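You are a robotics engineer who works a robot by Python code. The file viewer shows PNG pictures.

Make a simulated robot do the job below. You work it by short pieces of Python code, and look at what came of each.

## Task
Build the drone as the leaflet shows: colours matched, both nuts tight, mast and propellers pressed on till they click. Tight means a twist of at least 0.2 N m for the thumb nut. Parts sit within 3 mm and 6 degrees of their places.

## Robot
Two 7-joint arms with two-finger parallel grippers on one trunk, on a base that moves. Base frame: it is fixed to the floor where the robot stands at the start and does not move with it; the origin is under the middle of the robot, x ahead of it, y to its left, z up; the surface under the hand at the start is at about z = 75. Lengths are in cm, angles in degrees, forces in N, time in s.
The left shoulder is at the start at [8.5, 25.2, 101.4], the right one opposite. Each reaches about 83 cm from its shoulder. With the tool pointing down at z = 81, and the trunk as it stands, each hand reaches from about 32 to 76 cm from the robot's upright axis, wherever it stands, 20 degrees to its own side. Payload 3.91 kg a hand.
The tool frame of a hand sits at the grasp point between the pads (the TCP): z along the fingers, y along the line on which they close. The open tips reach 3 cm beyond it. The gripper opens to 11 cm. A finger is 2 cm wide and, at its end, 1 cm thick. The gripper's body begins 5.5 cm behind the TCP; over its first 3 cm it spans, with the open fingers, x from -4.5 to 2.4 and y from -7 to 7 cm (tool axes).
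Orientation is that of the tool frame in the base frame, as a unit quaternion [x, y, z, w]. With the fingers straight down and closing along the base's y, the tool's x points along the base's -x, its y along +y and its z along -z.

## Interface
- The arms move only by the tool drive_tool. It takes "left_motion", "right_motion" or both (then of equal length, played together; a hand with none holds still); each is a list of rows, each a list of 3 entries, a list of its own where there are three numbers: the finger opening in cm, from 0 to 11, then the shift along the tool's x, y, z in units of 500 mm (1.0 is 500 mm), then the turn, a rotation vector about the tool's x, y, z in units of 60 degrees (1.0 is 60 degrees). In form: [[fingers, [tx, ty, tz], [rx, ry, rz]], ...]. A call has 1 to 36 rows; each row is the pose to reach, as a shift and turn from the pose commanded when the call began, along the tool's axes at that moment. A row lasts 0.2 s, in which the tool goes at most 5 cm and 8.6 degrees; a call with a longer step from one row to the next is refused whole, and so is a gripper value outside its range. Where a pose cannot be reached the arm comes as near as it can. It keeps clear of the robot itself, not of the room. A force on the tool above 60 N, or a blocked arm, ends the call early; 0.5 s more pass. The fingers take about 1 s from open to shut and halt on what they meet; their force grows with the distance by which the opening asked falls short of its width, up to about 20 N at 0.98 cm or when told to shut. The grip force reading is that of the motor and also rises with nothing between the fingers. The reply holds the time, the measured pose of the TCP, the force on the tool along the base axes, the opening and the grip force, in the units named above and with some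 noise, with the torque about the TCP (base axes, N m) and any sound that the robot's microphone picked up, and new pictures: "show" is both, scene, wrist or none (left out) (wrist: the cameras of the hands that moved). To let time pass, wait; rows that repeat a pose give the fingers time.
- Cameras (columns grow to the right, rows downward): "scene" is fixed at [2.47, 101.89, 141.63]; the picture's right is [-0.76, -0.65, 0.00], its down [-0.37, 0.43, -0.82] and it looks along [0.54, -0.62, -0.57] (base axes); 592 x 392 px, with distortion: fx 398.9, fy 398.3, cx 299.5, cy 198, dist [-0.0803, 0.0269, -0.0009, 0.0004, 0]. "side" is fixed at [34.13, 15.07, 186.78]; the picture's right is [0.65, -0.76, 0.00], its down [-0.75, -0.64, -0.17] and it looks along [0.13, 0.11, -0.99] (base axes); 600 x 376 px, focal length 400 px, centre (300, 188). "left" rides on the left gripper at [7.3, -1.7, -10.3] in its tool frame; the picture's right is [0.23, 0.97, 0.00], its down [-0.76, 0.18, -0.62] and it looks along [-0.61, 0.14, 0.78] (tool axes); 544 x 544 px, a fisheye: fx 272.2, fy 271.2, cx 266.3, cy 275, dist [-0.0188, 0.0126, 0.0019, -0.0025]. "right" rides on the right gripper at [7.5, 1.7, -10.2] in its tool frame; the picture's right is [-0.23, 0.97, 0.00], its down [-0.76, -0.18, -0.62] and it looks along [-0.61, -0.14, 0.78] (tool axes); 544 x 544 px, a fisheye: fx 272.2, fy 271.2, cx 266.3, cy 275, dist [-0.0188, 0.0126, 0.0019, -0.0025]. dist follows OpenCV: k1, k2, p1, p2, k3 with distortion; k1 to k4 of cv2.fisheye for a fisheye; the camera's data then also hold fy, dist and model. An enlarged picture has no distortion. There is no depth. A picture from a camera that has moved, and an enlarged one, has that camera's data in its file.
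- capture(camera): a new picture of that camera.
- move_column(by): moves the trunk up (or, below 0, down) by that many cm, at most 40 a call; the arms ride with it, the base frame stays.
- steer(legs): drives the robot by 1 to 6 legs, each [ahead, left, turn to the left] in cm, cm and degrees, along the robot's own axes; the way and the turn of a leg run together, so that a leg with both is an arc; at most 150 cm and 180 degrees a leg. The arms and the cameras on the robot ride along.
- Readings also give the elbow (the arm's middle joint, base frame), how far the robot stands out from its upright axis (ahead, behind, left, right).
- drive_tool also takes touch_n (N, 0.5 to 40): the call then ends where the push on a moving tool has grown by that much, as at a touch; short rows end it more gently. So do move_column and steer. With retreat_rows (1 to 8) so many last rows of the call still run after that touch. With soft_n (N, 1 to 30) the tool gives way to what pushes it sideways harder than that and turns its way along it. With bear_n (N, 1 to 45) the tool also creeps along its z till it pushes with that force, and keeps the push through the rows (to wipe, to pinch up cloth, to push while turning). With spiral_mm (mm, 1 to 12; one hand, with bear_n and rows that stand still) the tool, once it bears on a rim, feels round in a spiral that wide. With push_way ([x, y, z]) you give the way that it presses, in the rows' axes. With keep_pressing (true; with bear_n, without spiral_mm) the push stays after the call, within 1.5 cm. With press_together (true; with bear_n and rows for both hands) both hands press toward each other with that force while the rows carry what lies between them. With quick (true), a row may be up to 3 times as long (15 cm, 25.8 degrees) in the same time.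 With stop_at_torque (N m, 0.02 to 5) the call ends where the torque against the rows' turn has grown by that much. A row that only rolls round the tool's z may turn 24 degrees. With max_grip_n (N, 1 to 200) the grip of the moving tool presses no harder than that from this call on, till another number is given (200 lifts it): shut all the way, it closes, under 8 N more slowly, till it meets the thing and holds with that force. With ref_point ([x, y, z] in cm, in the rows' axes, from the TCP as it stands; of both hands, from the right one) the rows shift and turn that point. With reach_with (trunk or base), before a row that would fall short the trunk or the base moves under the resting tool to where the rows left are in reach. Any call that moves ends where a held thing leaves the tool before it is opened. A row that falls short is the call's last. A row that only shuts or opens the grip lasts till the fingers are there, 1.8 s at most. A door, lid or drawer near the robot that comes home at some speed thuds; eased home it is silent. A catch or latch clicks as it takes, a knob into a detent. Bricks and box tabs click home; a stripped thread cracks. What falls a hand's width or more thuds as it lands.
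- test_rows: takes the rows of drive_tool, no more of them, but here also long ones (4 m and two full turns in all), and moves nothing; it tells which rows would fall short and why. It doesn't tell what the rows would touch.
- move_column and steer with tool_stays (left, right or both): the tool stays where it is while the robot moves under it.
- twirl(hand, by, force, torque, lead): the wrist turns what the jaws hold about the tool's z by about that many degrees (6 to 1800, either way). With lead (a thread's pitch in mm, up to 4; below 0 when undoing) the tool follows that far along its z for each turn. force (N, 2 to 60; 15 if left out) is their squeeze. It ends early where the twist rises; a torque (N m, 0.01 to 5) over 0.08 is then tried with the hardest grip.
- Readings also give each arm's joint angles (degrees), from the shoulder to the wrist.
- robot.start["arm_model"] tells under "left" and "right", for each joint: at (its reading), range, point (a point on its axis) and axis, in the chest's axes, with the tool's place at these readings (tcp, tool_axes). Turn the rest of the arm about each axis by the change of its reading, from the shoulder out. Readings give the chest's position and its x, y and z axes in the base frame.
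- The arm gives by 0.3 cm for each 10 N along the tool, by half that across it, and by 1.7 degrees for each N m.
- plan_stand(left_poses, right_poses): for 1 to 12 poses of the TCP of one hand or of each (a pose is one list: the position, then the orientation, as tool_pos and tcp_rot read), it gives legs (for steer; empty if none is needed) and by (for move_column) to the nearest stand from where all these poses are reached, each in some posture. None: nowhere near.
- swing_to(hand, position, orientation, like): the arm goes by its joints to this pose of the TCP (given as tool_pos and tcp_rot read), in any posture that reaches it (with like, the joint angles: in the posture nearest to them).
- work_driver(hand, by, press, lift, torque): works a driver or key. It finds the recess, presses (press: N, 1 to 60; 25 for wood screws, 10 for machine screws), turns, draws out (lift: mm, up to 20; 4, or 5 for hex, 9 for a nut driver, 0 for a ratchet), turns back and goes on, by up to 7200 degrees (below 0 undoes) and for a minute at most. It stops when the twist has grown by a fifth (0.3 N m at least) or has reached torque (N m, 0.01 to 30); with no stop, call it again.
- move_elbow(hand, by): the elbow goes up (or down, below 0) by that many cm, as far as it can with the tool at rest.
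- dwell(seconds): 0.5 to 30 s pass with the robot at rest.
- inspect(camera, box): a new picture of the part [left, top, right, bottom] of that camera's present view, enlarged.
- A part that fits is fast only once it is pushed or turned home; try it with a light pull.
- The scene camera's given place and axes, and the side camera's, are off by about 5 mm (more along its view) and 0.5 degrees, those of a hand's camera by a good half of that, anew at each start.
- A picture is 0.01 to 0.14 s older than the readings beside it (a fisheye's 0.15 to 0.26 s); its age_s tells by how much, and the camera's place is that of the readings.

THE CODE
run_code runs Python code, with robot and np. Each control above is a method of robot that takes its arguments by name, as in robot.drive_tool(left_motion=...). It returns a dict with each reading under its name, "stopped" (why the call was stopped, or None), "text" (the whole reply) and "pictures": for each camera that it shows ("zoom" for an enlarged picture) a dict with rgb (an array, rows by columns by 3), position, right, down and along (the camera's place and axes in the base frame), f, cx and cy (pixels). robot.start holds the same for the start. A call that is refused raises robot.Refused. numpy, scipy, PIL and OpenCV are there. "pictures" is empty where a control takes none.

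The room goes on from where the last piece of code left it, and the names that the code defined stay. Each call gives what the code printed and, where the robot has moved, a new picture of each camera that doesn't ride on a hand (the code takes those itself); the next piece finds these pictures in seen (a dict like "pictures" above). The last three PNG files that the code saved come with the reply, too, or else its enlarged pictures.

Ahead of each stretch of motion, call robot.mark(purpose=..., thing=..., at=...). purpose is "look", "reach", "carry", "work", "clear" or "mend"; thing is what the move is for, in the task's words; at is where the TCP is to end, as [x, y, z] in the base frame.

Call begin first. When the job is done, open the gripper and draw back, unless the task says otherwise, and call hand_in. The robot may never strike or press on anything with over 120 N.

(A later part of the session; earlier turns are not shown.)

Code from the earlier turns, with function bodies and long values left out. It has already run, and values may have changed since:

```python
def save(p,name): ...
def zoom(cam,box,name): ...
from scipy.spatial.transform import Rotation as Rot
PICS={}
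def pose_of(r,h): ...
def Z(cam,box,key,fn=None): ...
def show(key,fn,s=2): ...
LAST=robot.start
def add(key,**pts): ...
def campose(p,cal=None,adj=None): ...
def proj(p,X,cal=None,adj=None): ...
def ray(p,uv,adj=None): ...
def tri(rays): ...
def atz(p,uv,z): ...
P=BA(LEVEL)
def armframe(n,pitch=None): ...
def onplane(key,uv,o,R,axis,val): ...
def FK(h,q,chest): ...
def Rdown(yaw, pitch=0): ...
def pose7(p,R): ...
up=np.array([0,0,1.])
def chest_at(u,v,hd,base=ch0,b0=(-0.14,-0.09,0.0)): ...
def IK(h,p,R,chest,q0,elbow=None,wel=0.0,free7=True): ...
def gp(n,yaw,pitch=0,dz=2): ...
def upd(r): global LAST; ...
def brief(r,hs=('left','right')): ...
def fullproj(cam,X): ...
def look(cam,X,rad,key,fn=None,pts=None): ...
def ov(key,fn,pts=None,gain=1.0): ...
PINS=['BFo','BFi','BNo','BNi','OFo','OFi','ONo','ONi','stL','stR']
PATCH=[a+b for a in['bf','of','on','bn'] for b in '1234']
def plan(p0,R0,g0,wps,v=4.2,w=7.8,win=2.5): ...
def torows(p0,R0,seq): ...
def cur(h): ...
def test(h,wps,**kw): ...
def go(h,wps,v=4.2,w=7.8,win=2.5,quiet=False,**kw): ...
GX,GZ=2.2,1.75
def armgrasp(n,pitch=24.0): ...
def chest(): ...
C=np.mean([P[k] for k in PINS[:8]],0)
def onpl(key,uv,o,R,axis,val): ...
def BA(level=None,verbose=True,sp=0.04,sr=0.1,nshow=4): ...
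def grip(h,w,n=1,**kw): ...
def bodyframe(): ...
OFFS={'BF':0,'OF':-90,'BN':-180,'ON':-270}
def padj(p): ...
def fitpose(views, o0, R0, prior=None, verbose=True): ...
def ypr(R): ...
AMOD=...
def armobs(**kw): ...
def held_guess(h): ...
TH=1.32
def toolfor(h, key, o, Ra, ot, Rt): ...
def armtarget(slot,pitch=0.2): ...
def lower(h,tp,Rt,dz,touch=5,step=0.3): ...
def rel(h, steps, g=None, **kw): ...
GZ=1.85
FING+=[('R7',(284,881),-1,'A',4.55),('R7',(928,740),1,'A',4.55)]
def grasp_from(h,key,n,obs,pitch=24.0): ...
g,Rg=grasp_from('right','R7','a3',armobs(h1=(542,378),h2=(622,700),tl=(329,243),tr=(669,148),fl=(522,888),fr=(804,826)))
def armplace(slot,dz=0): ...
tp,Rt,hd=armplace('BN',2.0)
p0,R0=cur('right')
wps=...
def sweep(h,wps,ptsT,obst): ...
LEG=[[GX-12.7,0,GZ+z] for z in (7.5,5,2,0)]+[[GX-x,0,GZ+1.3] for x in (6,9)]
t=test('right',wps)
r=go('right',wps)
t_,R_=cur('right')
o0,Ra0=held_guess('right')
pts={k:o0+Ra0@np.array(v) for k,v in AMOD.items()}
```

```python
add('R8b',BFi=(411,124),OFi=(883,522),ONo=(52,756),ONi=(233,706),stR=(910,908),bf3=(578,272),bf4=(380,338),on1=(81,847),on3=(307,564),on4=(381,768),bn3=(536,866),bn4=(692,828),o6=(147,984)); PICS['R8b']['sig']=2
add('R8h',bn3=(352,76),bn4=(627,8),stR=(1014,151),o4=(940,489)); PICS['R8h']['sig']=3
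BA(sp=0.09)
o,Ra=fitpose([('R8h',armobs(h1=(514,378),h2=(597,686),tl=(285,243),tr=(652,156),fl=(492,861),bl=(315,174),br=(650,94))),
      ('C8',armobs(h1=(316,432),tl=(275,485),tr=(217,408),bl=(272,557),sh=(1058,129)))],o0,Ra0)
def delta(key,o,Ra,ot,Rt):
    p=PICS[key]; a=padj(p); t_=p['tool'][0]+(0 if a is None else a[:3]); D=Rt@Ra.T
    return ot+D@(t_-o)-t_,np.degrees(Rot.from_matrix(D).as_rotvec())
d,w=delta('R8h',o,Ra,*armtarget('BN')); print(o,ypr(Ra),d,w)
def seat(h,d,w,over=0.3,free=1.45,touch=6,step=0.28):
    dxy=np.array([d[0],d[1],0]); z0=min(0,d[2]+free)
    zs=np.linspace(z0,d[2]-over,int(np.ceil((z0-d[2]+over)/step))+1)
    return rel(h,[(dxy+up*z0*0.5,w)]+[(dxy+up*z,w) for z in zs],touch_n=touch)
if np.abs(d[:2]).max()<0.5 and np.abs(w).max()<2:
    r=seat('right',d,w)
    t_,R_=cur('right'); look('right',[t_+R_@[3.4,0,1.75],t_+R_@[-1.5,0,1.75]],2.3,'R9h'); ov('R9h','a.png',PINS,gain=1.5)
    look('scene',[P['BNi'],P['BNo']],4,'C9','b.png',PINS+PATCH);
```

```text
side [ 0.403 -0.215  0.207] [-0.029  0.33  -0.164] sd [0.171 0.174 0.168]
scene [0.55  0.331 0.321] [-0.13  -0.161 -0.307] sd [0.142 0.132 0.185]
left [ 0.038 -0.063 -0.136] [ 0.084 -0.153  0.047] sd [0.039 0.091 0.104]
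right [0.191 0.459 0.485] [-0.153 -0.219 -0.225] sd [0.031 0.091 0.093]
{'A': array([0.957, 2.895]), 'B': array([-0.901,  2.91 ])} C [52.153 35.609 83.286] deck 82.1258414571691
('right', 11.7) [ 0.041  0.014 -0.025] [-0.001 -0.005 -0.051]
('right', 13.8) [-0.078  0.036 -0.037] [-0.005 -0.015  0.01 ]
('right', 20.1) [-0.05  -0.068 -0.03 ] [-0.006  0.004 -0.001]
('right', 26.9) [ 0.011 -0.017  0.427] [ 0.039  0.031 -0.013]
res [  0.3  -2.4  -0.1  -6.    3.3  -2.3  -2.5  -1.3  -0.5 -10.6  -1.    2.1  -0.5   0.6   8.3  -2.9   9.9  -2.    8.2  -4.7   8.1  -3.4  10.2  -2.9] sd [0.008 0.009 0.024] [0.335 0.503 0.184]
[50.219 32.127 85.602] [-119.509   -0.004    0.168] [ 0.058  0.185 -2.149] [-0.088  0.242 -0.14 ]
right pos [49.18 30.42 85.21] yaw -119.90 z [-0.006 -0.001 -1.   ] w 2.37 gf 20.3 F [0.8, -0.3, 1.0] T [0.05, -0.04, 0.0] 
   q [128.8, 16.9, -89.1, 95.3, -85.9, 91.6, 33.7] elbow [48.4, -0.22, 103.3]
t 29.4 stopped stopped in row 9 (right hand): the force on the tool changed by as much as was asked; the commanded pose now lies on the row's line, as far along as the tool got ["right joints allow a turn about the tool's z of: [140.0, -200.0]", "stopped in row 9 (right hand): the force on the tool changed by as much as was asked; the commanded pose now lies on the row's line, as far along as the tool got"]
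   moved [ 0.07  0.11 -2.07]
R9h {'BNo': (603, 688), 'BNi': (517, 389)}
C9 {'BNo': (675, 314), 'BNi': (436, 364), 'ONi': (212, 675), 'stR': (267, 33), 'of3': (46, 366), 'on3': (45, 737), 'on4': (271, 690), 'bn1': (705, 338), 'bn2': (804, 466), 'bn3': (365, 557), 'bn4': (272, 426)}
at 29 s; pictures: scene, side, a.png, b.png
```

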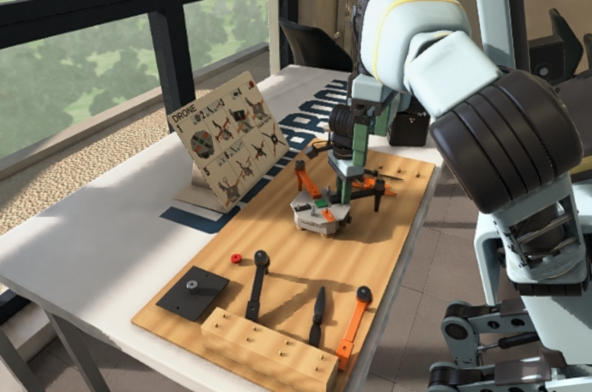

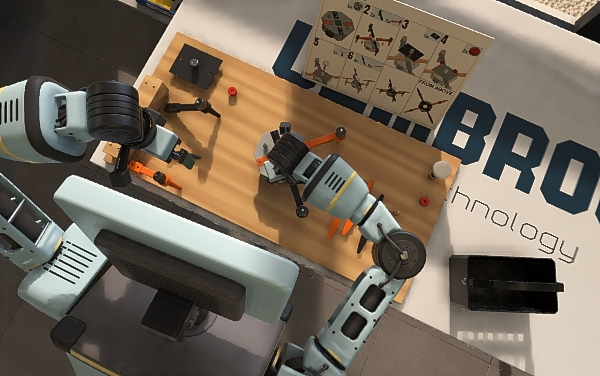

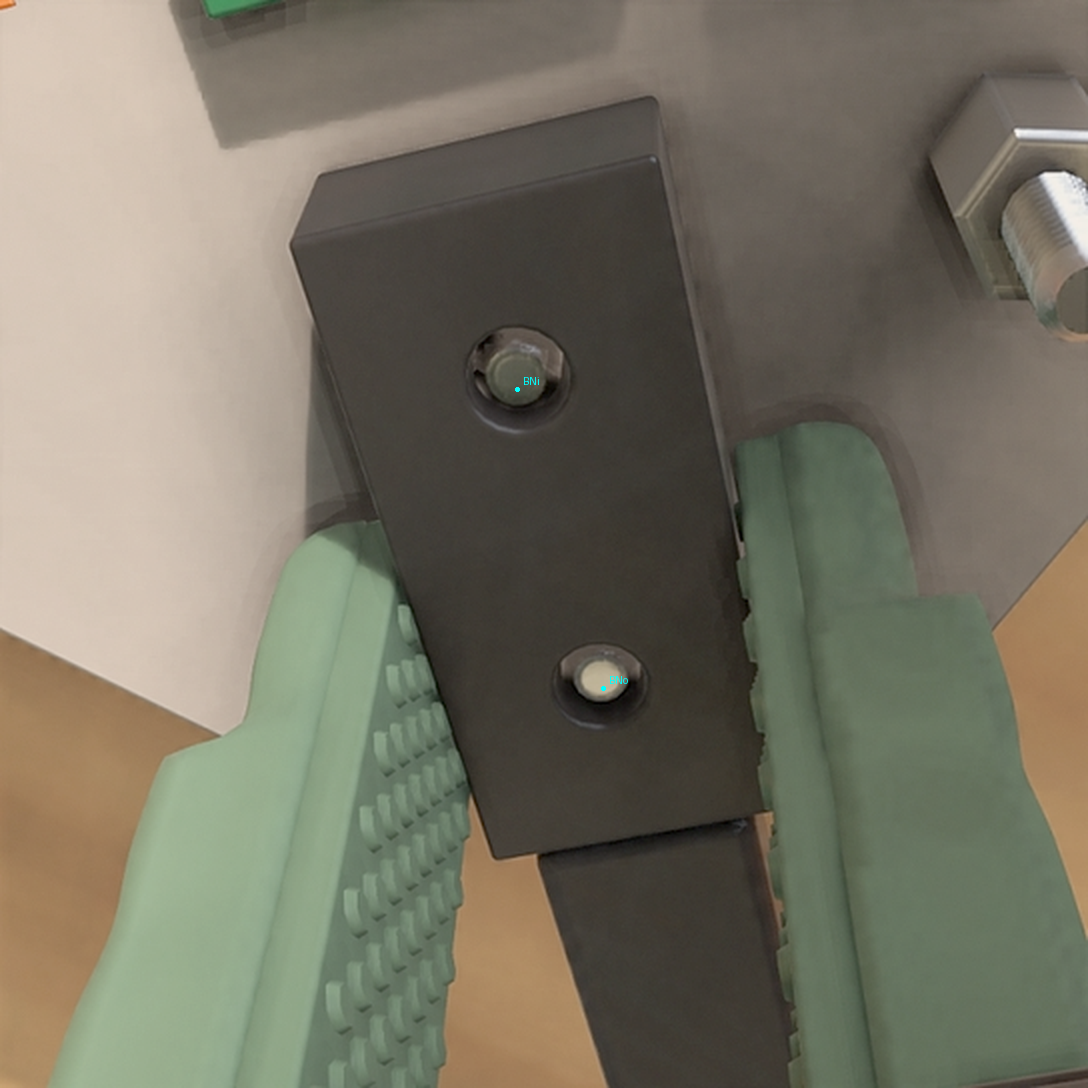

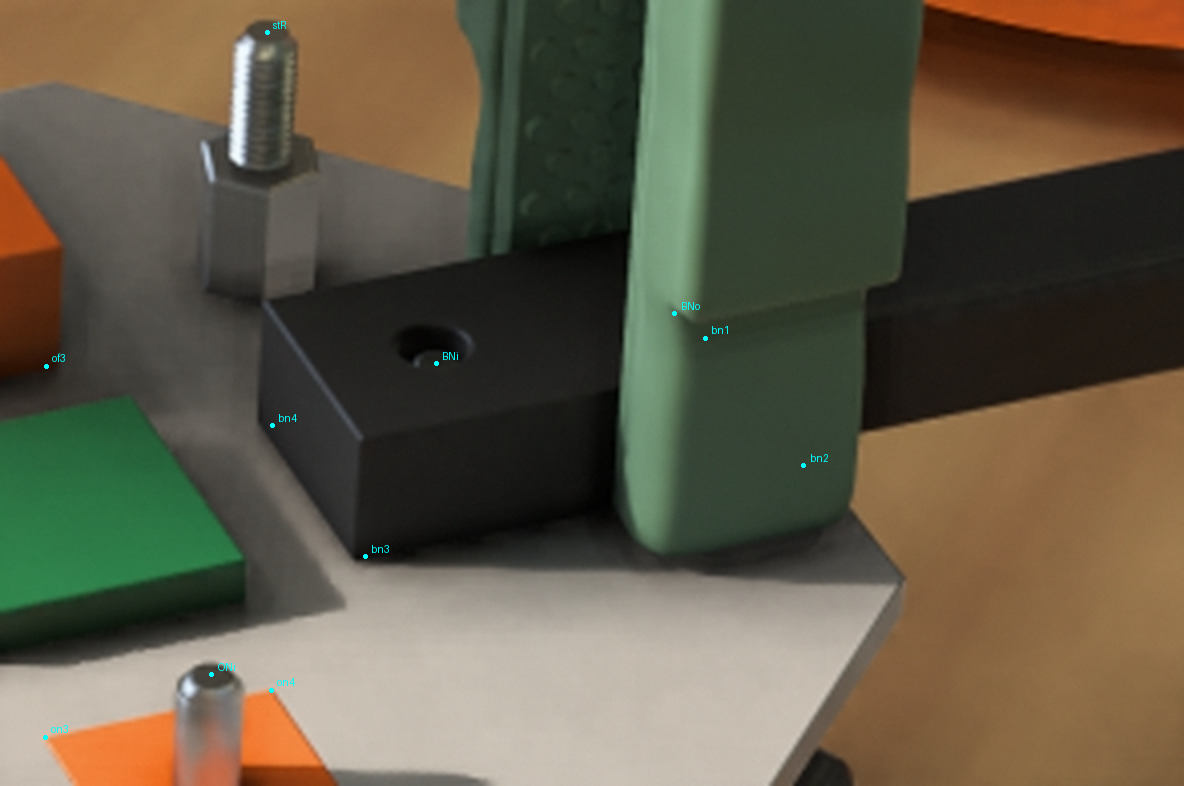

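```python
p0,R0=cur('right'); wait=P['nut2']+up*8.0
wps=[(p0+up*7,R0,3.8,3),(np.array([57,17,93]),Rdown(-60),4.2),(wait+up*3+[-1,2,0],Rdown(5),4.2),(wait,Rdown(15),4.2,2)]
t=test('right',wps)
if 'every row' in t['text']:
    robot.mark(purpose='clear',thing='black arm (right)',at=[float(x) for x in wait])
    r=grip('right',3.6)
    r=go('right',wps)
g,Rg=armgrasp('a1'); tp,Rt,hd=armplace('BF',2.0)
wL=[(g+up*11,Rdown(-50,20),4.6),(g+up*3.5,Rg,4.6,2.5)]
wL2=[(g,Rg,4.6),(g+up*4,Rg,0),(np.array([46,64,92]),Rdown(-45,12),0),(np.array([51,52,92.5]),Rdown(10),0),(tp+up*4,Rt,0),(tp-up*2,Rt,0)]
t=test('left',wL); t=test('left',wL+wL2)
g2,Rg2=armgrasp('a2')
t=test('left',[(g2+up*11,Rdown(-70,20),4.6),(g2,Rg2,4.6)])
```

```text
23 rows: every row is in reach
right pos [49.18 30.42 85.2 ] yaw -119.90 z [-0.006 -0.001 -1.   ] w 3.58 gf 0.1 F [0.1, 0.4, -0.4] T [-0.01, 0.0, -0.01] 
   q [128.8, 16.9, -89.1, 95.4, -85.9, 91.6, 33.7] elbow [48.4, -0.22, 103.3]
t 29.9 stopped None ["right joints allow a turn about the tool's z of: [140.0, -200.0]"]
right pos [68.85 -1.62 85.59] yaw 15.29 z [ 0.002 -0.002 -1.   ] w 4.17 gf 0.0 F [-0.8, 0.7, -0.1] T [-0.02, -0.03, -0.01] 
   q [123.3, 50.9, -81.4, 76.7, -93.0, 96.9, -154.4] elbow [44.06, -19.22, 101.19]
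t 35.0 stopped None ["right joints allow a turn about the tool's z of: [320.0, -10.0]"]
   off aim [0.096 0.271 0.089] [-0.099 -0.129  0.288]
15 rows: every row is in reach
34 rows: left hand would fall short: row 25, 26, 27, 28, 29, 30, 31, 32, 33, 34 (row 25: joint 2 at its end (1 is at the shoulder); short by 0.4 cm and 1.0 degrees; another posture of the arm reaches the last pose; with reach_with the robot looks for a place from which the rows are in reach)
17 rows: every row is in reach
at 35 s; pictures: scene, side
```

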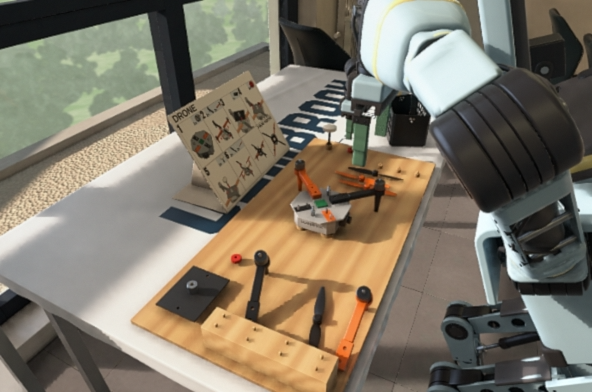

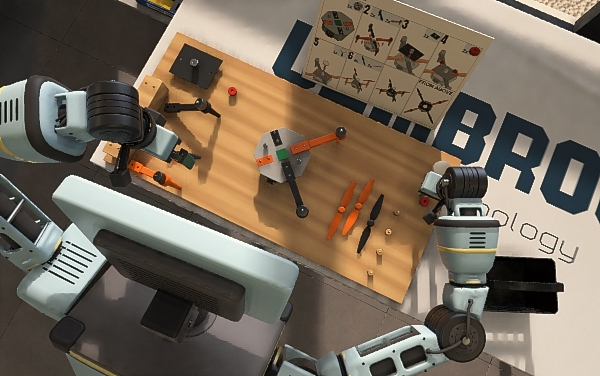

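```python
qL=np.array(LAST['left_joint angles']); ch=chest()
hov=g+up*9
for q0 in [[115,75,-80,105,75,-60,-50],[115,75,-80,105,-105,60,130]]:
    q,e,el=IK('left',hov,Rg,ch,np.array(q0,float)); print(np.round(q),e,el)
    for s in np.linspace(0,1,11):
        t_,R_,pts=FK('left',qL+(q-qL)*s,ch); print('  ',np.round(t_),np.round(R_[:,2],2),'elbow',np.round(pts[3]))
    qq=q
    for nm,(p_,R_) in [('a1',(g,Rg)),('mid',(np.array([51,52,92.5]),Rdown(10))),('BF',armplace('BF')[:2]),('mid',(np.array([42,52,92.5]),Rdown(-10))),('a2',(g2,Rg2)),('mid',(np.array([34,52,92.5]),Rdown(-140))),('ON',armplace('ON')[:2])]:
        qq,e,el=IK('left',p_,R_,ch,qq); print(nm,np.round(qq),round(e,2),np.round(el))
```

```text
[121.  68. -75.  96. 106. -84. -45.] 0.0006660663295660096 [  8.318  79.019 100.994]
   [ 32.  48. 113.] [ 0. -0. -1.] elbow [  9.  67. 126.]
   [ 32.  56. 114.] [ 0.11 -0.02 -0.99] elbow [  3.  70. 125.]
   [ 30.  64. 115.] [ 0.21 -0.05 -0.98] elbow [ -2.  72. 123.]
   [ 28.  70. 113.] [ 0.29 -0.09 -0.95] elbow [ -6.  74. 119.]
   [ 27.  75. 110.] [ 0.35 -0.15 -0.93] elbow [ -8.  75. 115.]
   [ 26.  78. 105.] [ 0.38 -0.23 -0.9 ] elbow [ -9.  77. 110.]
   [ 28.  79. 101.] [ 0.39 -0.3  -0.87] elbow [ -7.  78. 106.]
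   [31. 78. 96.] [ 0.38 -0.36 -0.85] elbow [ -5.  79. 102.]
   [35. 76. 93.] [ 0.33 -0.4  -0.85] elbow [ -1.  80. 100.]
   [39. 73. 91.] [ 0.28 -0.4  -0.87] elbow [  4.  80. 100.]
   [43. 69. 89.] [ 0.22 -0.34 -0.91] elbow [  8.  79. 101.]
a1 [112.  69. -79.  96. 103. -73. -49.] 0.0 [ 8. 79. 99.]
mid [134.  33. -86.  87.  97. -99.  49.] 0.0 [ 26.  69. 106.]
BF [128.  16. -89.  77.  92. -92. 106.] 0.0 [ 32.  61. 103.]
mid [ 134.   45.  -84.  109.  100. -100.   41.] 0.0 [ 21.  73. 106.]
a2 [125.  97. -97. 129. 107. -72. -62.] 0.0 [ -8.  78. 101.]
mid [144.  54. -92. 126. 107. -94. -83.] 0.0 [ 15.  76. 108.]
ON [ 134.   22.  -96.   99.   98.  -86. -148.] 0.0 [ 30.  64. 106.]
[121.  68. -75.  96. -74.  84. 135.] 0.0006660170892047432 [  8.318  79.019 100.994]
   [ 32.  48. 113.] [ 0. -0. -1.] elbow [  9.  67. 126.]
   [ 39.  59. 117.] [ 0.5   0.11 -0.86] elbow [  3.  70. 125.]
   [ 41.  70. 123.] [ 0.8   0.29 -0.53] elbow [ -2.  72. 123.]
   [ 40.  80. 128.] [ 0.9   0.4  -0.15] elbow [ -6.  74. 119.]
   [ 37.  85. 130.] [0.91 0.37 0.17] elbow [ -8.  75. 115.]
   [ 37.  86. 129.] [0.92 0.2  0.34] elbow [ -9.  77. 110.]
   [ 38.  83. 124.] [ 0.93 -0.08  0.35] elbow [ -7.  78. 106.]
   [ 41.  78. 116.] [ 0.9  -0.39  0.18] elbow [ -5.  79. 102.]
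   [ 43.  72. 106.] [ 0.77 -0.62 -0.16] elbow [ -1.  80. 100.]
   [44. 68. 96.] [ 0.52 -0.63 -0.58] elbow [  4.  80. 100.]
   [43. 69. 89.] [ 0.22 -0.34 -0.91] elbow [  8.  79. 101.]
a1 [112.  69. -79.  96. -77.  73. 131.] 0.0 [ 8. 79. 99.]
mid [134.  33. -86.  87. -83.  99. 229.] 0.0 [ 26.  69. 106.]
BF [128.  16. -89.  77. -88.  92. 286.] 0.0 [ 32.  61. 103.]
mid [134.  45. -84. 109. -80. 100. 221.] 0.0 [ 21.  73. 106.]
a2 [125.  97. -97. 129. -73.  72. 118.] 0.0 [ -8.  78. 101.]
mid [144.  54. -92. 126. -73.  94.  97.] 0.0 [ 15.  76. 108.]
ON [134.  22. -96.  99. -82.  86.  32.] 0.0 [ 30.  64. 106.]
at 35 s; pictures: none, as the robot has not moved
```

```python
robot.mark(purpose='reach',thing='black arm (left)',at=[float(x) for x in g])
p7=pose7(hov,Rg)
r=upd(robot.swing_to(hand='left',position=p7[:3],orientation=p7[3:],like=[121,68,-75,96,106,-84,-45])); brief(r,['left'])
def tail(p,R,g_,back,dist=0.12):  # ease out, so that the hand camera's picture is taken at rest
    return [(p+np.array(back)*dist,R,g_,2.5),(p,R,g_,dist/1.2)]
if not r['stopped']:
    r=go('left',tail(g+up*3.5,Rg,4.6,up),win=1.5)
    look('left',[P['a1h1'],P['a1h2']],3,'L10'); ov('L10','a.png',['a1h1','a1h2','k2','kp2'],gain=1.5)
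    t=test('left',wL2)
```

```text
left pos [42.57 69.19 89.36] yaw -57.68 z [ 0.216 -0.342 -0.914] w 11.0 gf 0.1 F [0.2, 0.1, 0.2] T [-0.02, -0.03, 0.06] 
   q [116.9, 67.7, -69.3, 95.7, 104.9, -86.3, -44.3] elbow [8.51, 79.01, 99.8]
t 40.1 stopped None []
left pos [42.57 69.29 84.09] yaw -57.40 z [ 0.224 -0.348 -0.91 ] w 4.57 gf 0.0 F [0.4, -0.2, -0.4] T [0.01, -0.01, 0.0] 
   q [111.6, 68.9, -72.3, 96.7, 103.2, -78.5, -46.6] elbow [7.58, 79.38, 98.49]
t 41.3 stopped None ["left joints allow a turn about the tool's z of: [120.0, -220.0]"]
   off aim [-0.028  0.072  0.139] [-0.336 -0.307  0.194]
L10 {'a1h1': (582, 410), 'a1h2': (489, 767)}
22 rows: every row is in reach
at 41 s; pictures: scene, side, a.png
```

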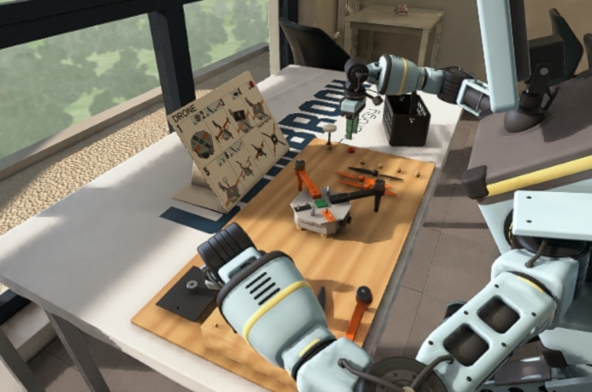

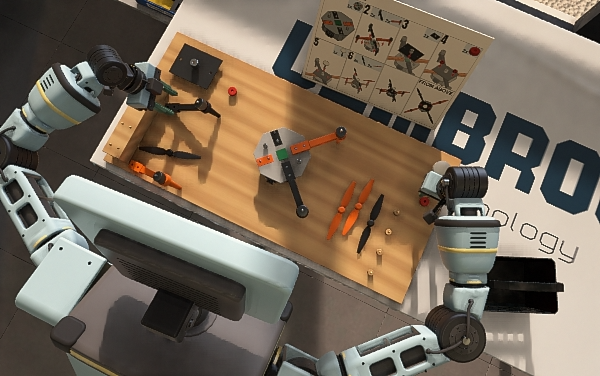

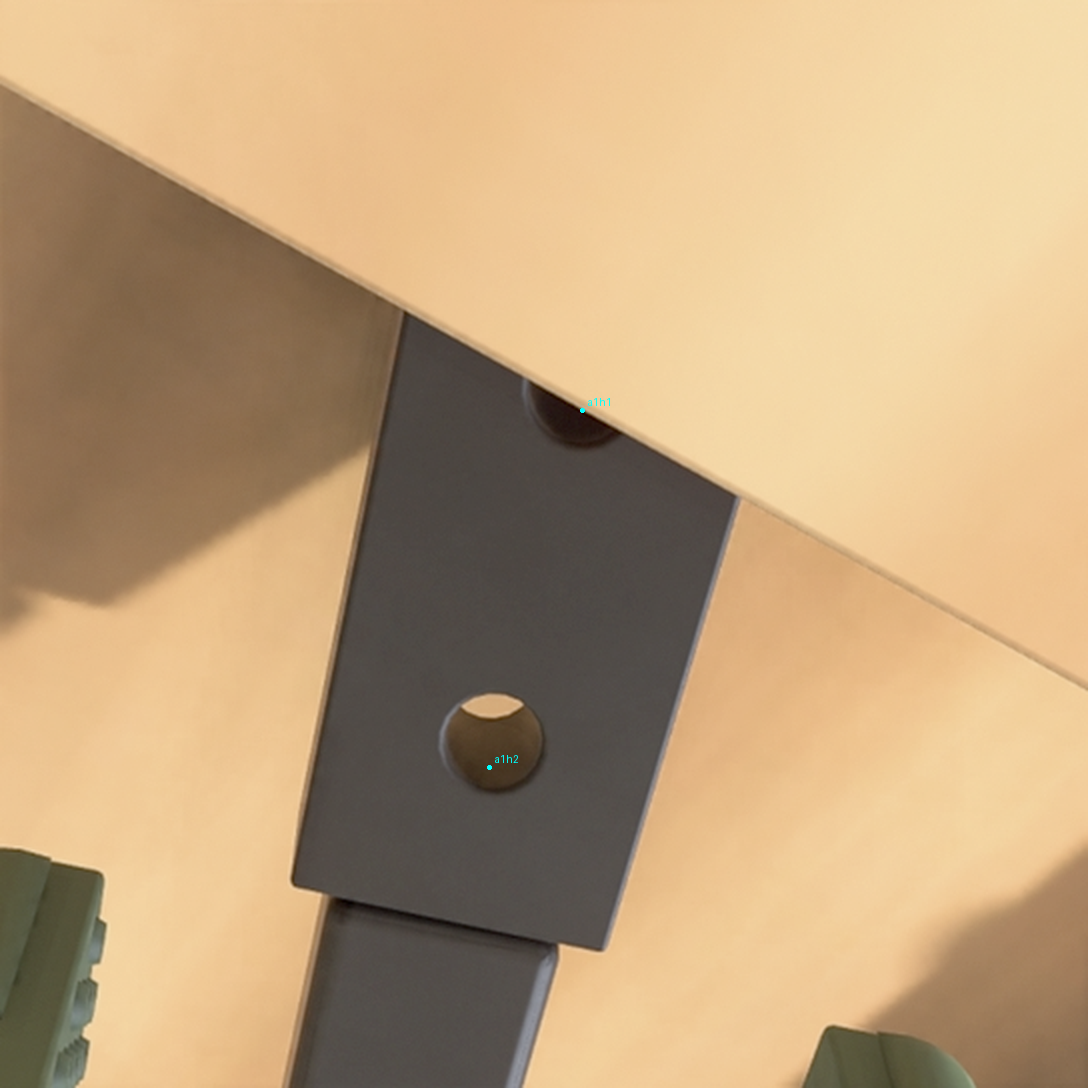

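```python
t_,R_=cur('right'); cam=t_+R_@[7.5,1.7,-10.2]
look('scene',[t_+R_@[0,0,3],t_+R_@[0,0,-20],cam],5,'Ch','a.png',{'cam':cam,'tcp':t_,'c-3':cam-up*3,'body':t_+R_@[2.4,7,-5.5]})
t_,R_=cur('left'); cam=t_+R_@[7.3,-1.7,-10.3]
look('side',[t_,cam],8,'Sh','b.png',{'cam':cam,'tcp':t_,'k2':P['k2'],'k1':P['k1'],'body':t_+R_@[2.4,-7,-5.5]})
look('right',[t_,cam],9,'Rh','c.png',{'cam':cam,'tcp':t_,'k2':P['k2']})
print(cam)
```

```text
Ch {'cam': (679, 409), 'tcp': (491, 598), 'c-3': (670, 482), 'body': (499, 548)}
Sh {'cam': (224, 317), 'tcp': (879, 435), 'k2': (853, 211), 'k1': (651, 118), 'body': (530, 651)}
Rh {}
[35.248 77.554 90.443]
at 41 s; pictures: a.png, b.png, c.png
```

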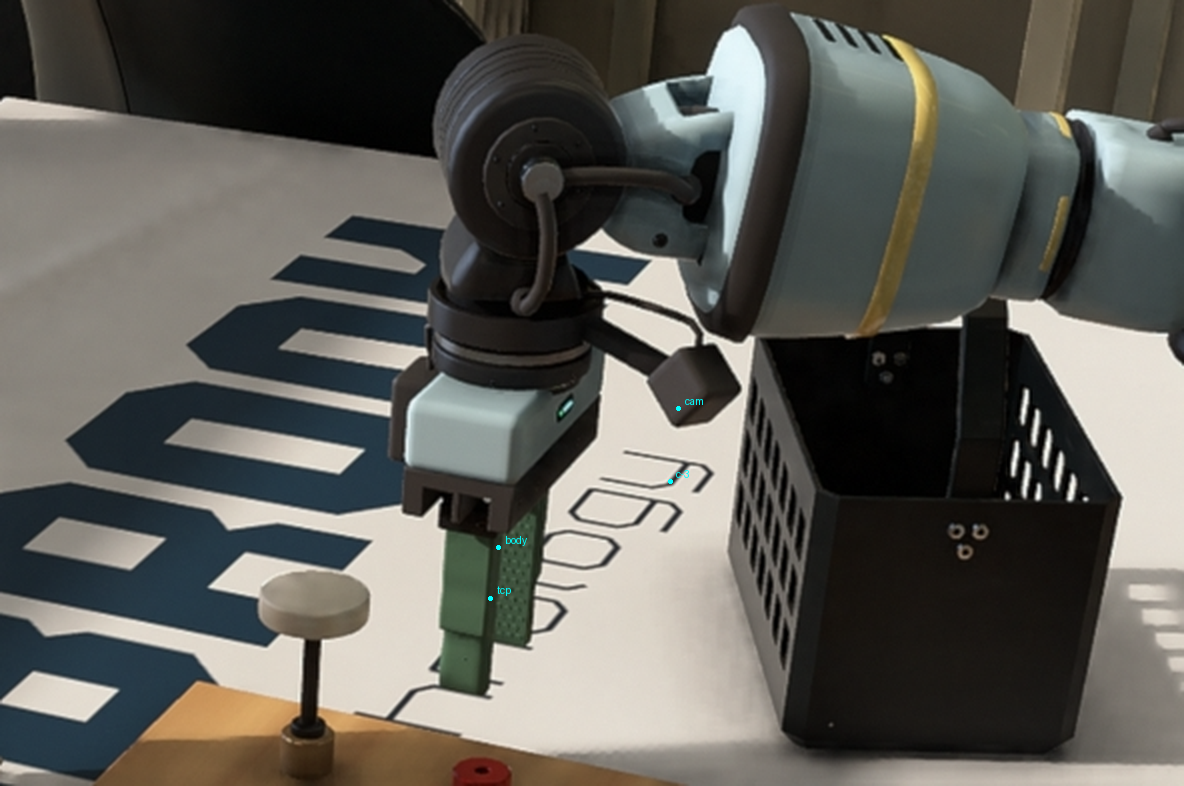

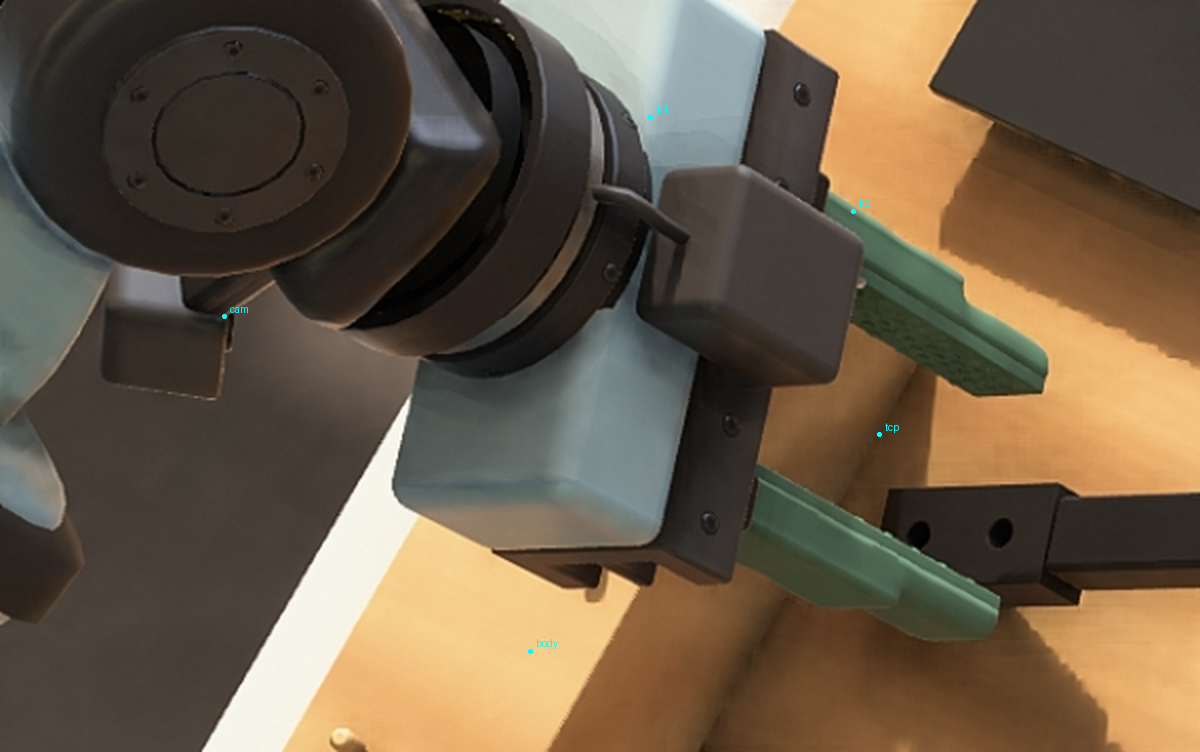

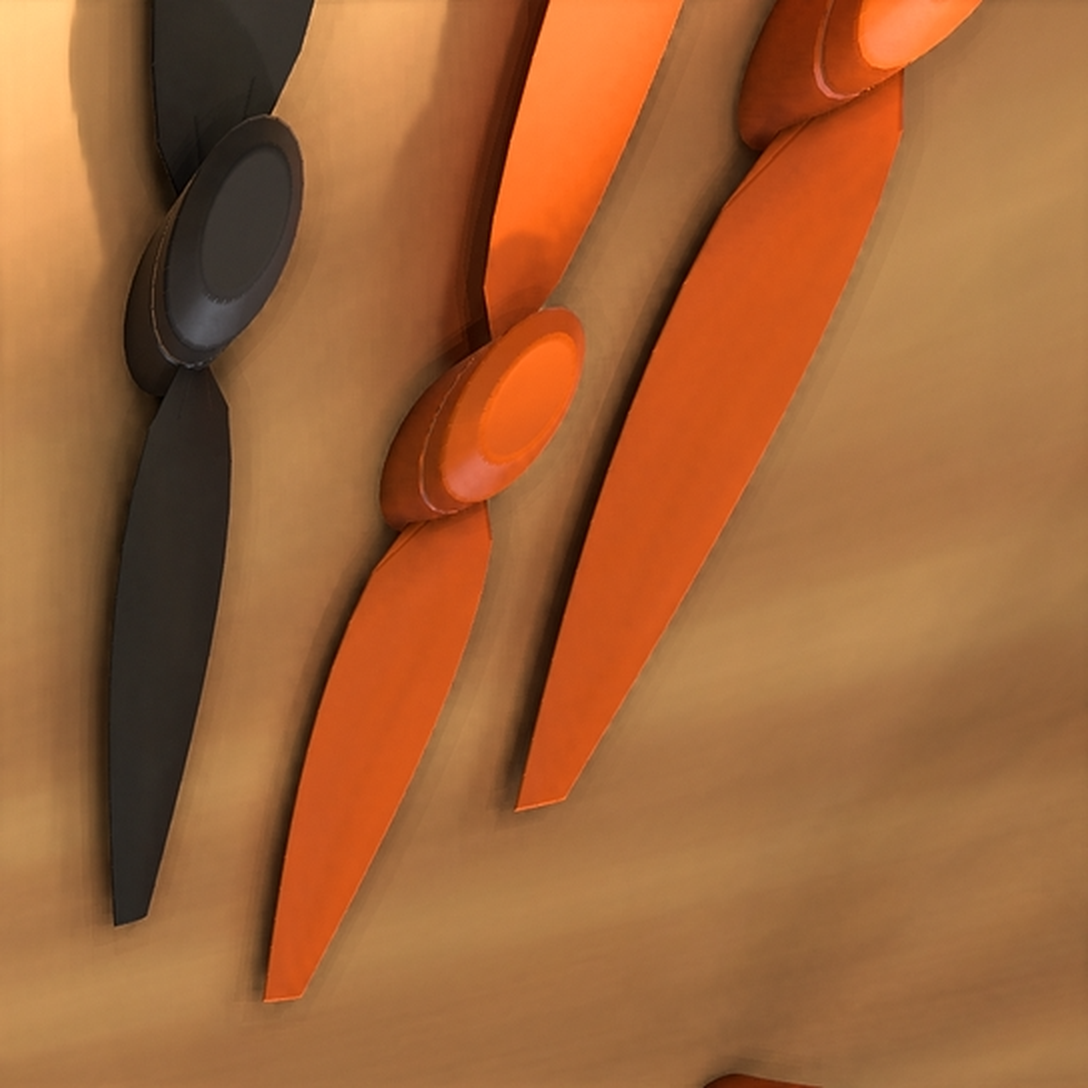

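```python
add('L10',a1h2=(492,743)); PICS['L10']['sig']=3
FING+=[('L10',(102,872),-1,'A',4.58),('L10',(828,1026),1,'A',4.58)]
BA(sp=0.09,verbose=False)
g,Rg=grasp_from('left','L10','a1',armobs(h1=(579,390),h2=(492,743),fl=(293,884),fr=(606,951)))
print(g,armgrasp('a1')[0])
r=go('left',[(g,Rg,4.0)],v=2,win=1.5)
if not r['stopped'] and np.linalg.norm(cur('left')[0]-g)<0.3:
    r=grip('left',0)
    tp,Rt,hd=armplace('BF',2.0); p0,R0=cur('left')
    wps=[(p0+up*4+[0.5,-0.8,0],R0,0,2.5),(np.array([45.5,63,92]),Rdown(-45,12),0),(np.array([50.5,52,92]),Rdown(10),0),(tp+[-0.5,1.5,4],Rdown(hd-8),0),(tp+up*2,Rt,0,3)]+tail(tp,Rt,0,up)
    sweep('left',wps,LEG,{'boss':(P['boss'],1,80),'plate':(P['boss'],8,77.8),'nut1':(P['nut1'],1.2,77.7),'body':(C,8,84.9)})
    t=test('left',wps)
    if 'every row' in t['text'] and 2.2<LAST['left_width']<2.5:
        robot.mark(purpose='carry',thing='black arm (left)',at=[float(x) for x in armplace('BF')[0]])
        r=go('left',wps)
        t_,R_=cur('left'); o0,Ra0=held_guess('left'); pts={k:o0+Ra0@np.array(v) for k,v in AMOD.items()}
        look('left',[t_+R_@[3.4,0,1.75],t_+R_@[-1.5,0,1.75]],2.6,'L11h'); ov('L11h','a.png',PINS+PATCH,gain=1.5)
        look('left',C,6.5,'L11b','b.png',PINS+PATCH);
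        look('side',[o0,pts['sh'],C],2,'S11','c.png',pts);
```

```text
res [ 2.  -0.8  0.5  2.3 -1.8 -0.3 -0.8 -0.8  0.4 -1.1 -0.5 -0.3  0.6  2.1] sd [0.024 0.027 0.035] [0.216 0.22  0.204]
[42.583 69.27  80.295] [42.582 69.277 80.371]
left pos [42.71 69.36 80.25] yaw -57.24 z [ 0.215 -0.338 -0.916] w 3.98 gf 0.1 F [1.0, 0.2, 0.6] T [-0.01, 0.02, 0.0] 
   q [107.6, 68.4, -73.2, 96.2, 101.0, -74.9, -47.9] elbow [7.97, 78.87, 97.63]
t 42.8 stopped None ["left joints allow a turn about the tool's z of: [120.0, -220.0]"]
   off aim [ 0.127  0.09  -0.045] [0.297 0.245 0.017]
left pos [42.7  69.35 80.25] yaw -57.24 z [ 0.215 -0.338 -0.916] w 2.36 gf 20.8 F [0.8, 0.2, -0.2] T [-0.01, 0.03, -0.02] 
   q [107.6, 68.4, -73.2, 96.2, 101.0, -74.8, -47.9] elbow [7.97, 78.87, 97.63]
t 43.4 stopped None ["left joints allow a turn about the tool's z of: [120.0, -220.0]"]
{'boss': 12.5, 'plate': 5.7, 'nut1': 6.7, 'body': 1.8}
23 rows: every row is in reach
left pos [54.99 40.57 87.42] yaw 60.26 z [ 0.003  0.002 -1.   ] w 2.36 gf 20.1 F [0.4, -0.7, -0.8] T [-0.05, 0.01, 0.01] 
   q [127.6, 15.7, -84.4, 77.5, 90.7, -96.5, 106.9] elbow [31.86, 60.65, 103.07]
t 48.3 stopped None ["left joints allow a turn about the tool's z of: [270.0, -60.0]"]
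   off aim [-0.129 -0.282  0.193] [ 0.115 -0.198 -0.106]
L11h {'BFo': (470, 702), 'BFi': (526, 486), 'ONi': (1077, 156), 'stL': (920, 610), 'bf1': (549, 739), 'bf2': (360, 701), 'bf3': (440, 307), 'bf4': (659, 359), 'of4': (297, 79), 'on3': (877, 225)}
L11b {'BFo': (417, 1085), 'BFi': (442, 986), 'BNo': (635, 217), 'BNi': (568, 486), 'OFo': (130, 685), 'OFi': (277, 725), 'ONo': (809, 867), 'ONi': (693, 836), 'stL': (622, 1043), 'stR': (306, 405), 'bf2': (367, 1084), 'bf3': (403, 905), 'bf4': (503, 929), 'of1': (103, 741), 'of2': (97, 587), 'of3': (358, 662), 'of4': (338, 801), 'on1': (858, 804), 'on2': (798, 917), 'on3': (603, 868), 'on4': (647, 744), 'bn1': (562, 115), 'bn2': (721, 180), 'bn3': (596, 608), 'bn4': (470, 569)}
S11 {'h1': (621, 556), 'h2': (590, 470), 'tl': (680, 583), 'tr': (591, 613), 'fl': (617, 407), 'fr': (529, 437), 'bl': (682, 598), 'br': (594, 627), 'sh': (452, 60)}
at 48 s; pictures: scene, side, a.png, b.png, c.png
```

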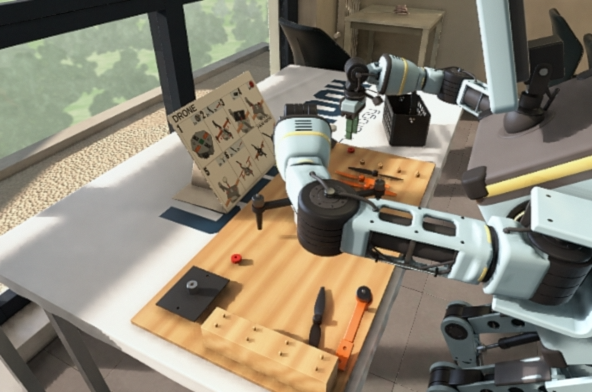

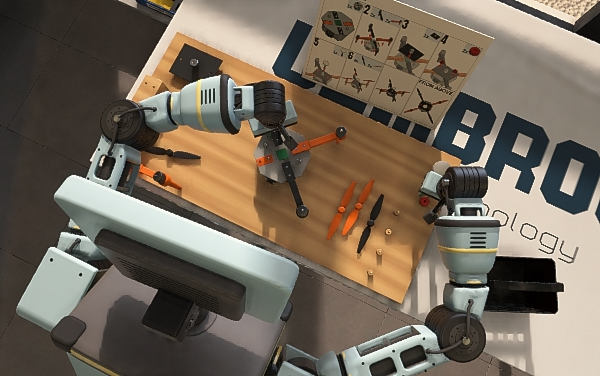

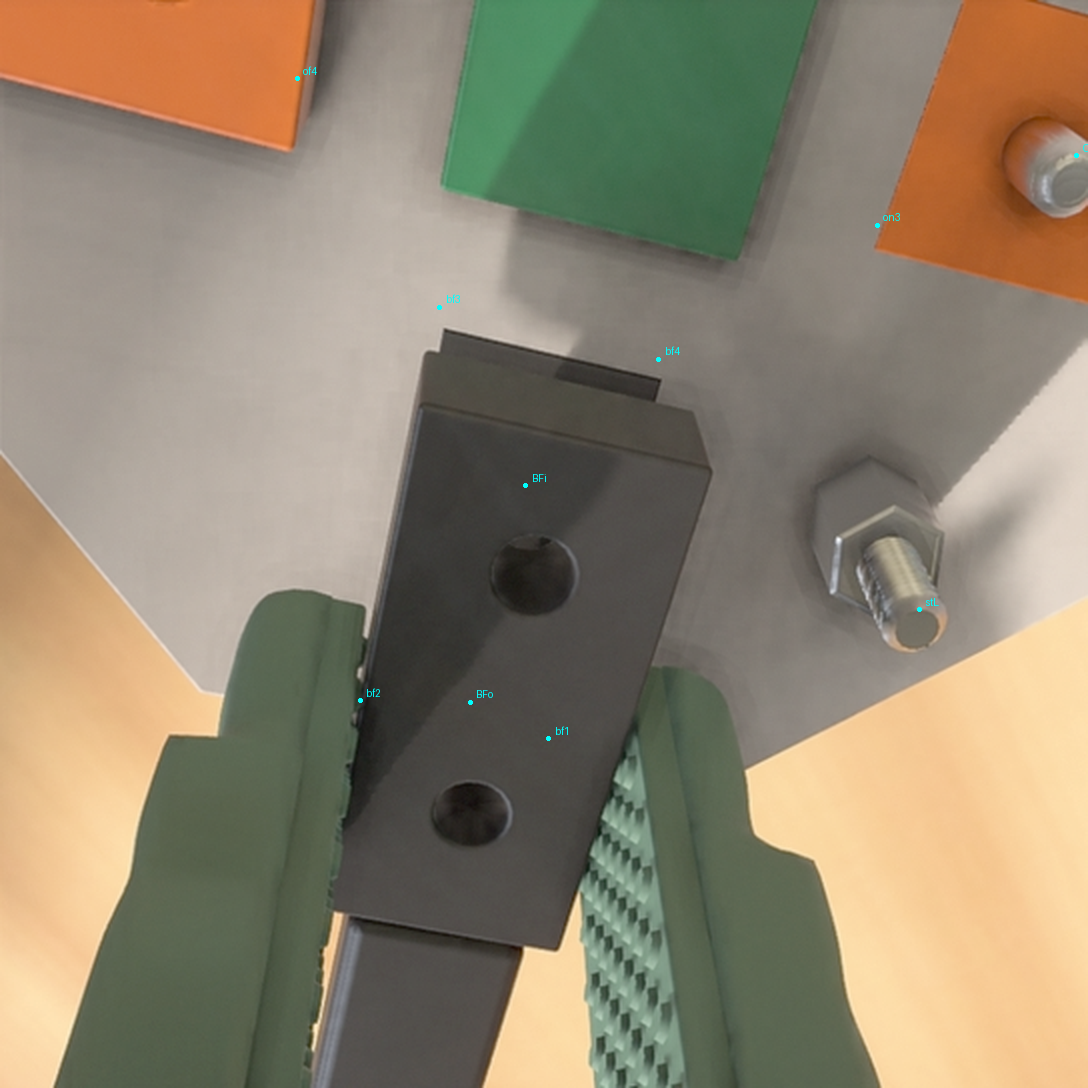

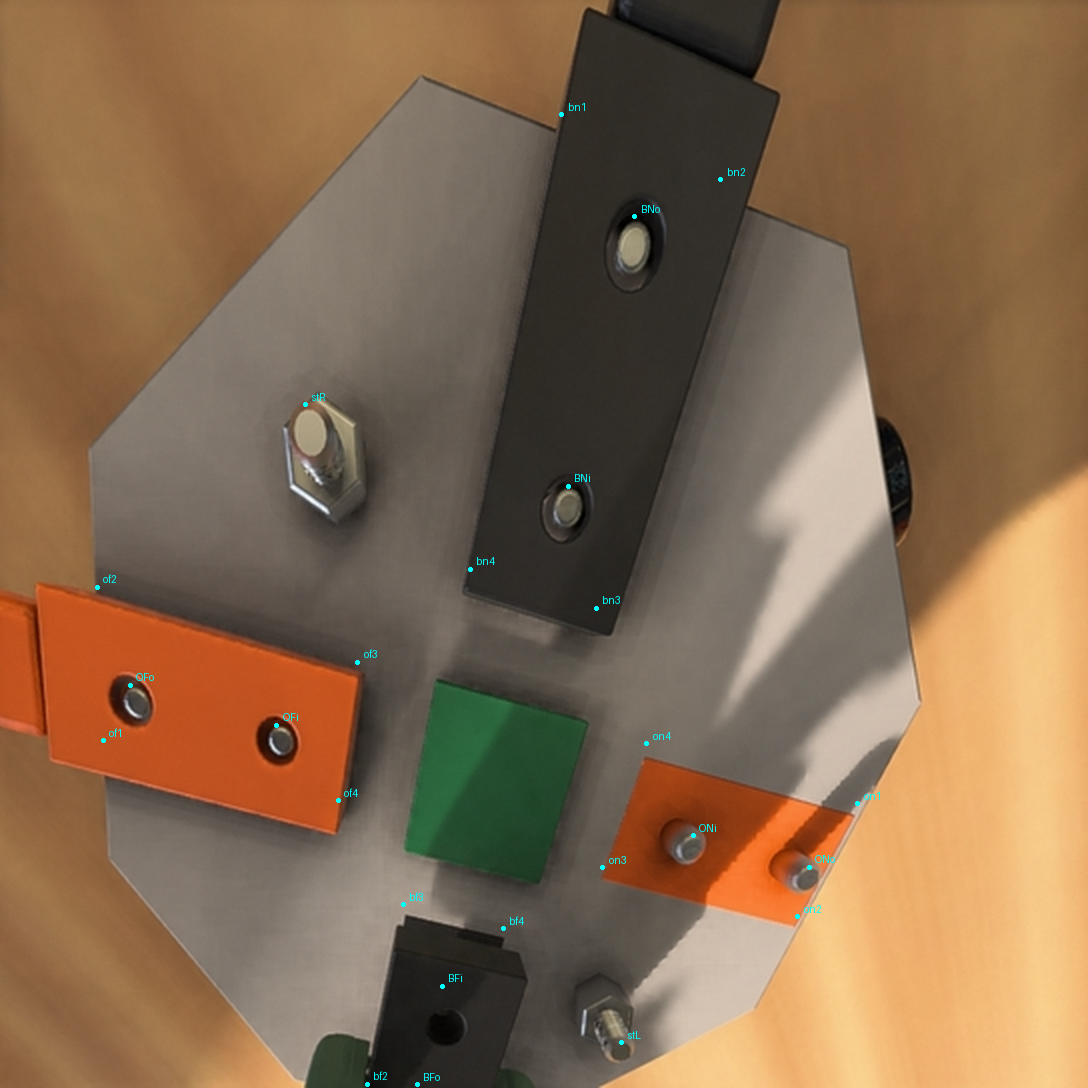

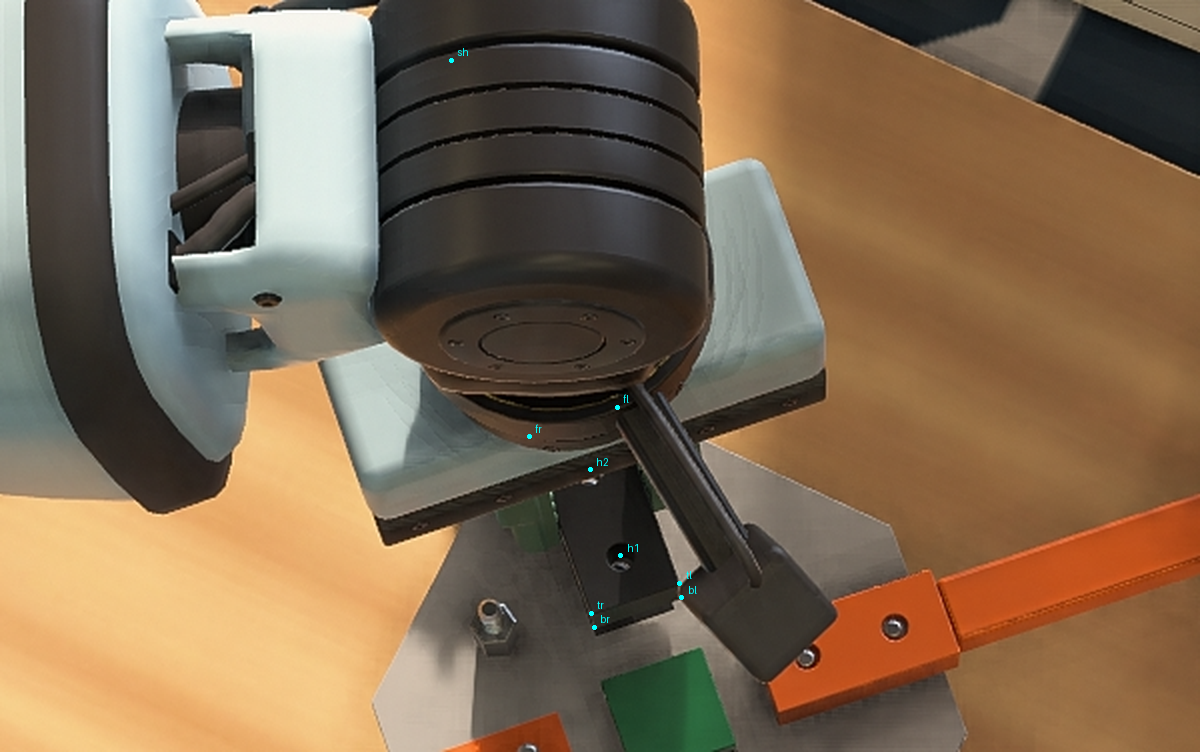

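```python
add('L11b',BNo=(633,245),BNi=(567,509),OFo=(136,704),OFi=(281,741),ONo=(803,878),ONi=(687,849),stL=(620,1052),stR=(310,433),bf3=(405,916),bf4=(504,938),on1=(854,816),on2=(795,927),on3=(602,879),on4=(645,758),o4=(422,78),o3=(90,450),o2=(110,859),o5=(848,249),o6=(920,702),o7=(755,1008)); PICS['L11b']['sig']=2
add('L11h',bf3=(444,329),bf4=(661,380),on3=(875,247),stL=(916,629),ONi=(1069,182),o1=(201,690)); PICS['L11h']['sig']=2.5
BA(sp=0.09)
obs=armobs(h1=(534,574),h2=(471,814),tl=(420,404),tr=(712,469),fr=(557,951),bl=(426,351),br=(693,411))
o,Ra=fitpose([('L11h',obs)],o0,Ra0); print(o,ypr(Ra))
o,Ra=fitpose([('L11h',obs)],o0,Ra0,prior=[1,1,1,.004,.004,.004])
d,w=delta('L11h',o,Ra,*armtarget('BF')); print(o,ypr(Ra),d,w)
```

```text
side [ 0.357 -0.196  0.107] [-0.023  0.327 -0.187] sd [0.168 0.171 0.161]
scene [0.543 0.44  0.117] [-0.135 -0.177 -0.326] sd [0.124 0.121 0.162]
left [ 0.088 -0.123 -0.167] [ 0.07  -0.17   0.032] sd [0.033 0.085 0.096]
right [0.178 0.382 0.487] [-0.165 -0.215 -0.24 ] sd [0.029 0.084 0.089]
{'A': array([1.021, 2.931]), 'B': array([-0.839,  2.941])} C [52.133 35.673 83.181] deck 82.0220809263796
('right', 20.1) [-0.042 -0.054 -0.027] [-0.005  0.004 -0.001]
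('right', 26.9) [-0.033 -0.006  0.398] [ 0.037  0.037 -0.008]
('left', 41.3) [ 0.027 -0.022  0.036] [-0.003 -0.003  0.   ]
('left', 48.3) [-0.027 -0.13   0.032] [ 0.005 -0.033 -0.022]
res [-1.3  0.6 -0.6  0.5  1.3 -0.9 -0.  -0.4  1.3 -1.3 -2.  -0.3  1.3  2. ] sd [0.009 0.021 0.053] [0.536 0.661 0.239]
[53.894 38.614 85.521] [60.4   -1.454 -0.628]
res [-1.8  1.6 -1.1 -0.3  0.1  0.1  0.5  1.6  0.8 -2.9 -1.3 -2.2  3.6  1.1 -0.  -0.1  0.   1.4 -1.4  1.4] sd [0.009 0.021 0.05 ] [0.227 0.235 0.156]
[53.895 38.599 85.571] [60.419 -0.42  -0.178] [ 0.124  0.38  -2.237] [-0.103  0.264 -0.03 ]
at 48 s; pictures: none, as the robot has not moved
```

```python
d[1]-=0.008; w=w*0+[-0.3,0.45,-0.03]
r=seat('left',d,w)
t_,R_=cur('left'); look('left',[t_+R_@[3.4,0,1.75],t_+R_@[-1.5,0,1.75]],2.6,'L12h'); ov('L12h','a.png',PINS+PATCH,gain=1.5)
```

```text
left pos [55.16 41.16 85.21] yaw 60.16 z [-0.005 -0.007 -1.   ] w 2.36 gf 19.8 F [-0.3, 1.0, 0.0] T [-0.03, 0.0, -0.01] 
   q [125.4, 16.1, -84.8, 77.4, 89.4, -95.1, 106.2] elbow [31.73, 61.12, 101.45]
t 50.8 stopped stopped in row 9 (left hand): the force on the tool changed by as much as was asked; the commanded pose now lies on the row's line, as far along as the tool got ["left joints allow a turn about the tool's z of: [270.0, -60.0]", "stopped in row 9 (left hand): the force on the tool changed by as much as was asked; the commanded pose now lies on the row's line, as far along as the tool got"]
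   moved [ 0.17  0.59 -2.21]
L12h {'BFo': (465, 789), 'BFi': (527, 550), 'stL': (980, 695), 'bf1': (553, 822), 'bf2': (343, 781), 'bf3': (429, 348), 'bf4': (678, 405), 'of4': (264, 89), 'on3': (927, 254)}
at 51 s; pictures: scene, side, a.png
```

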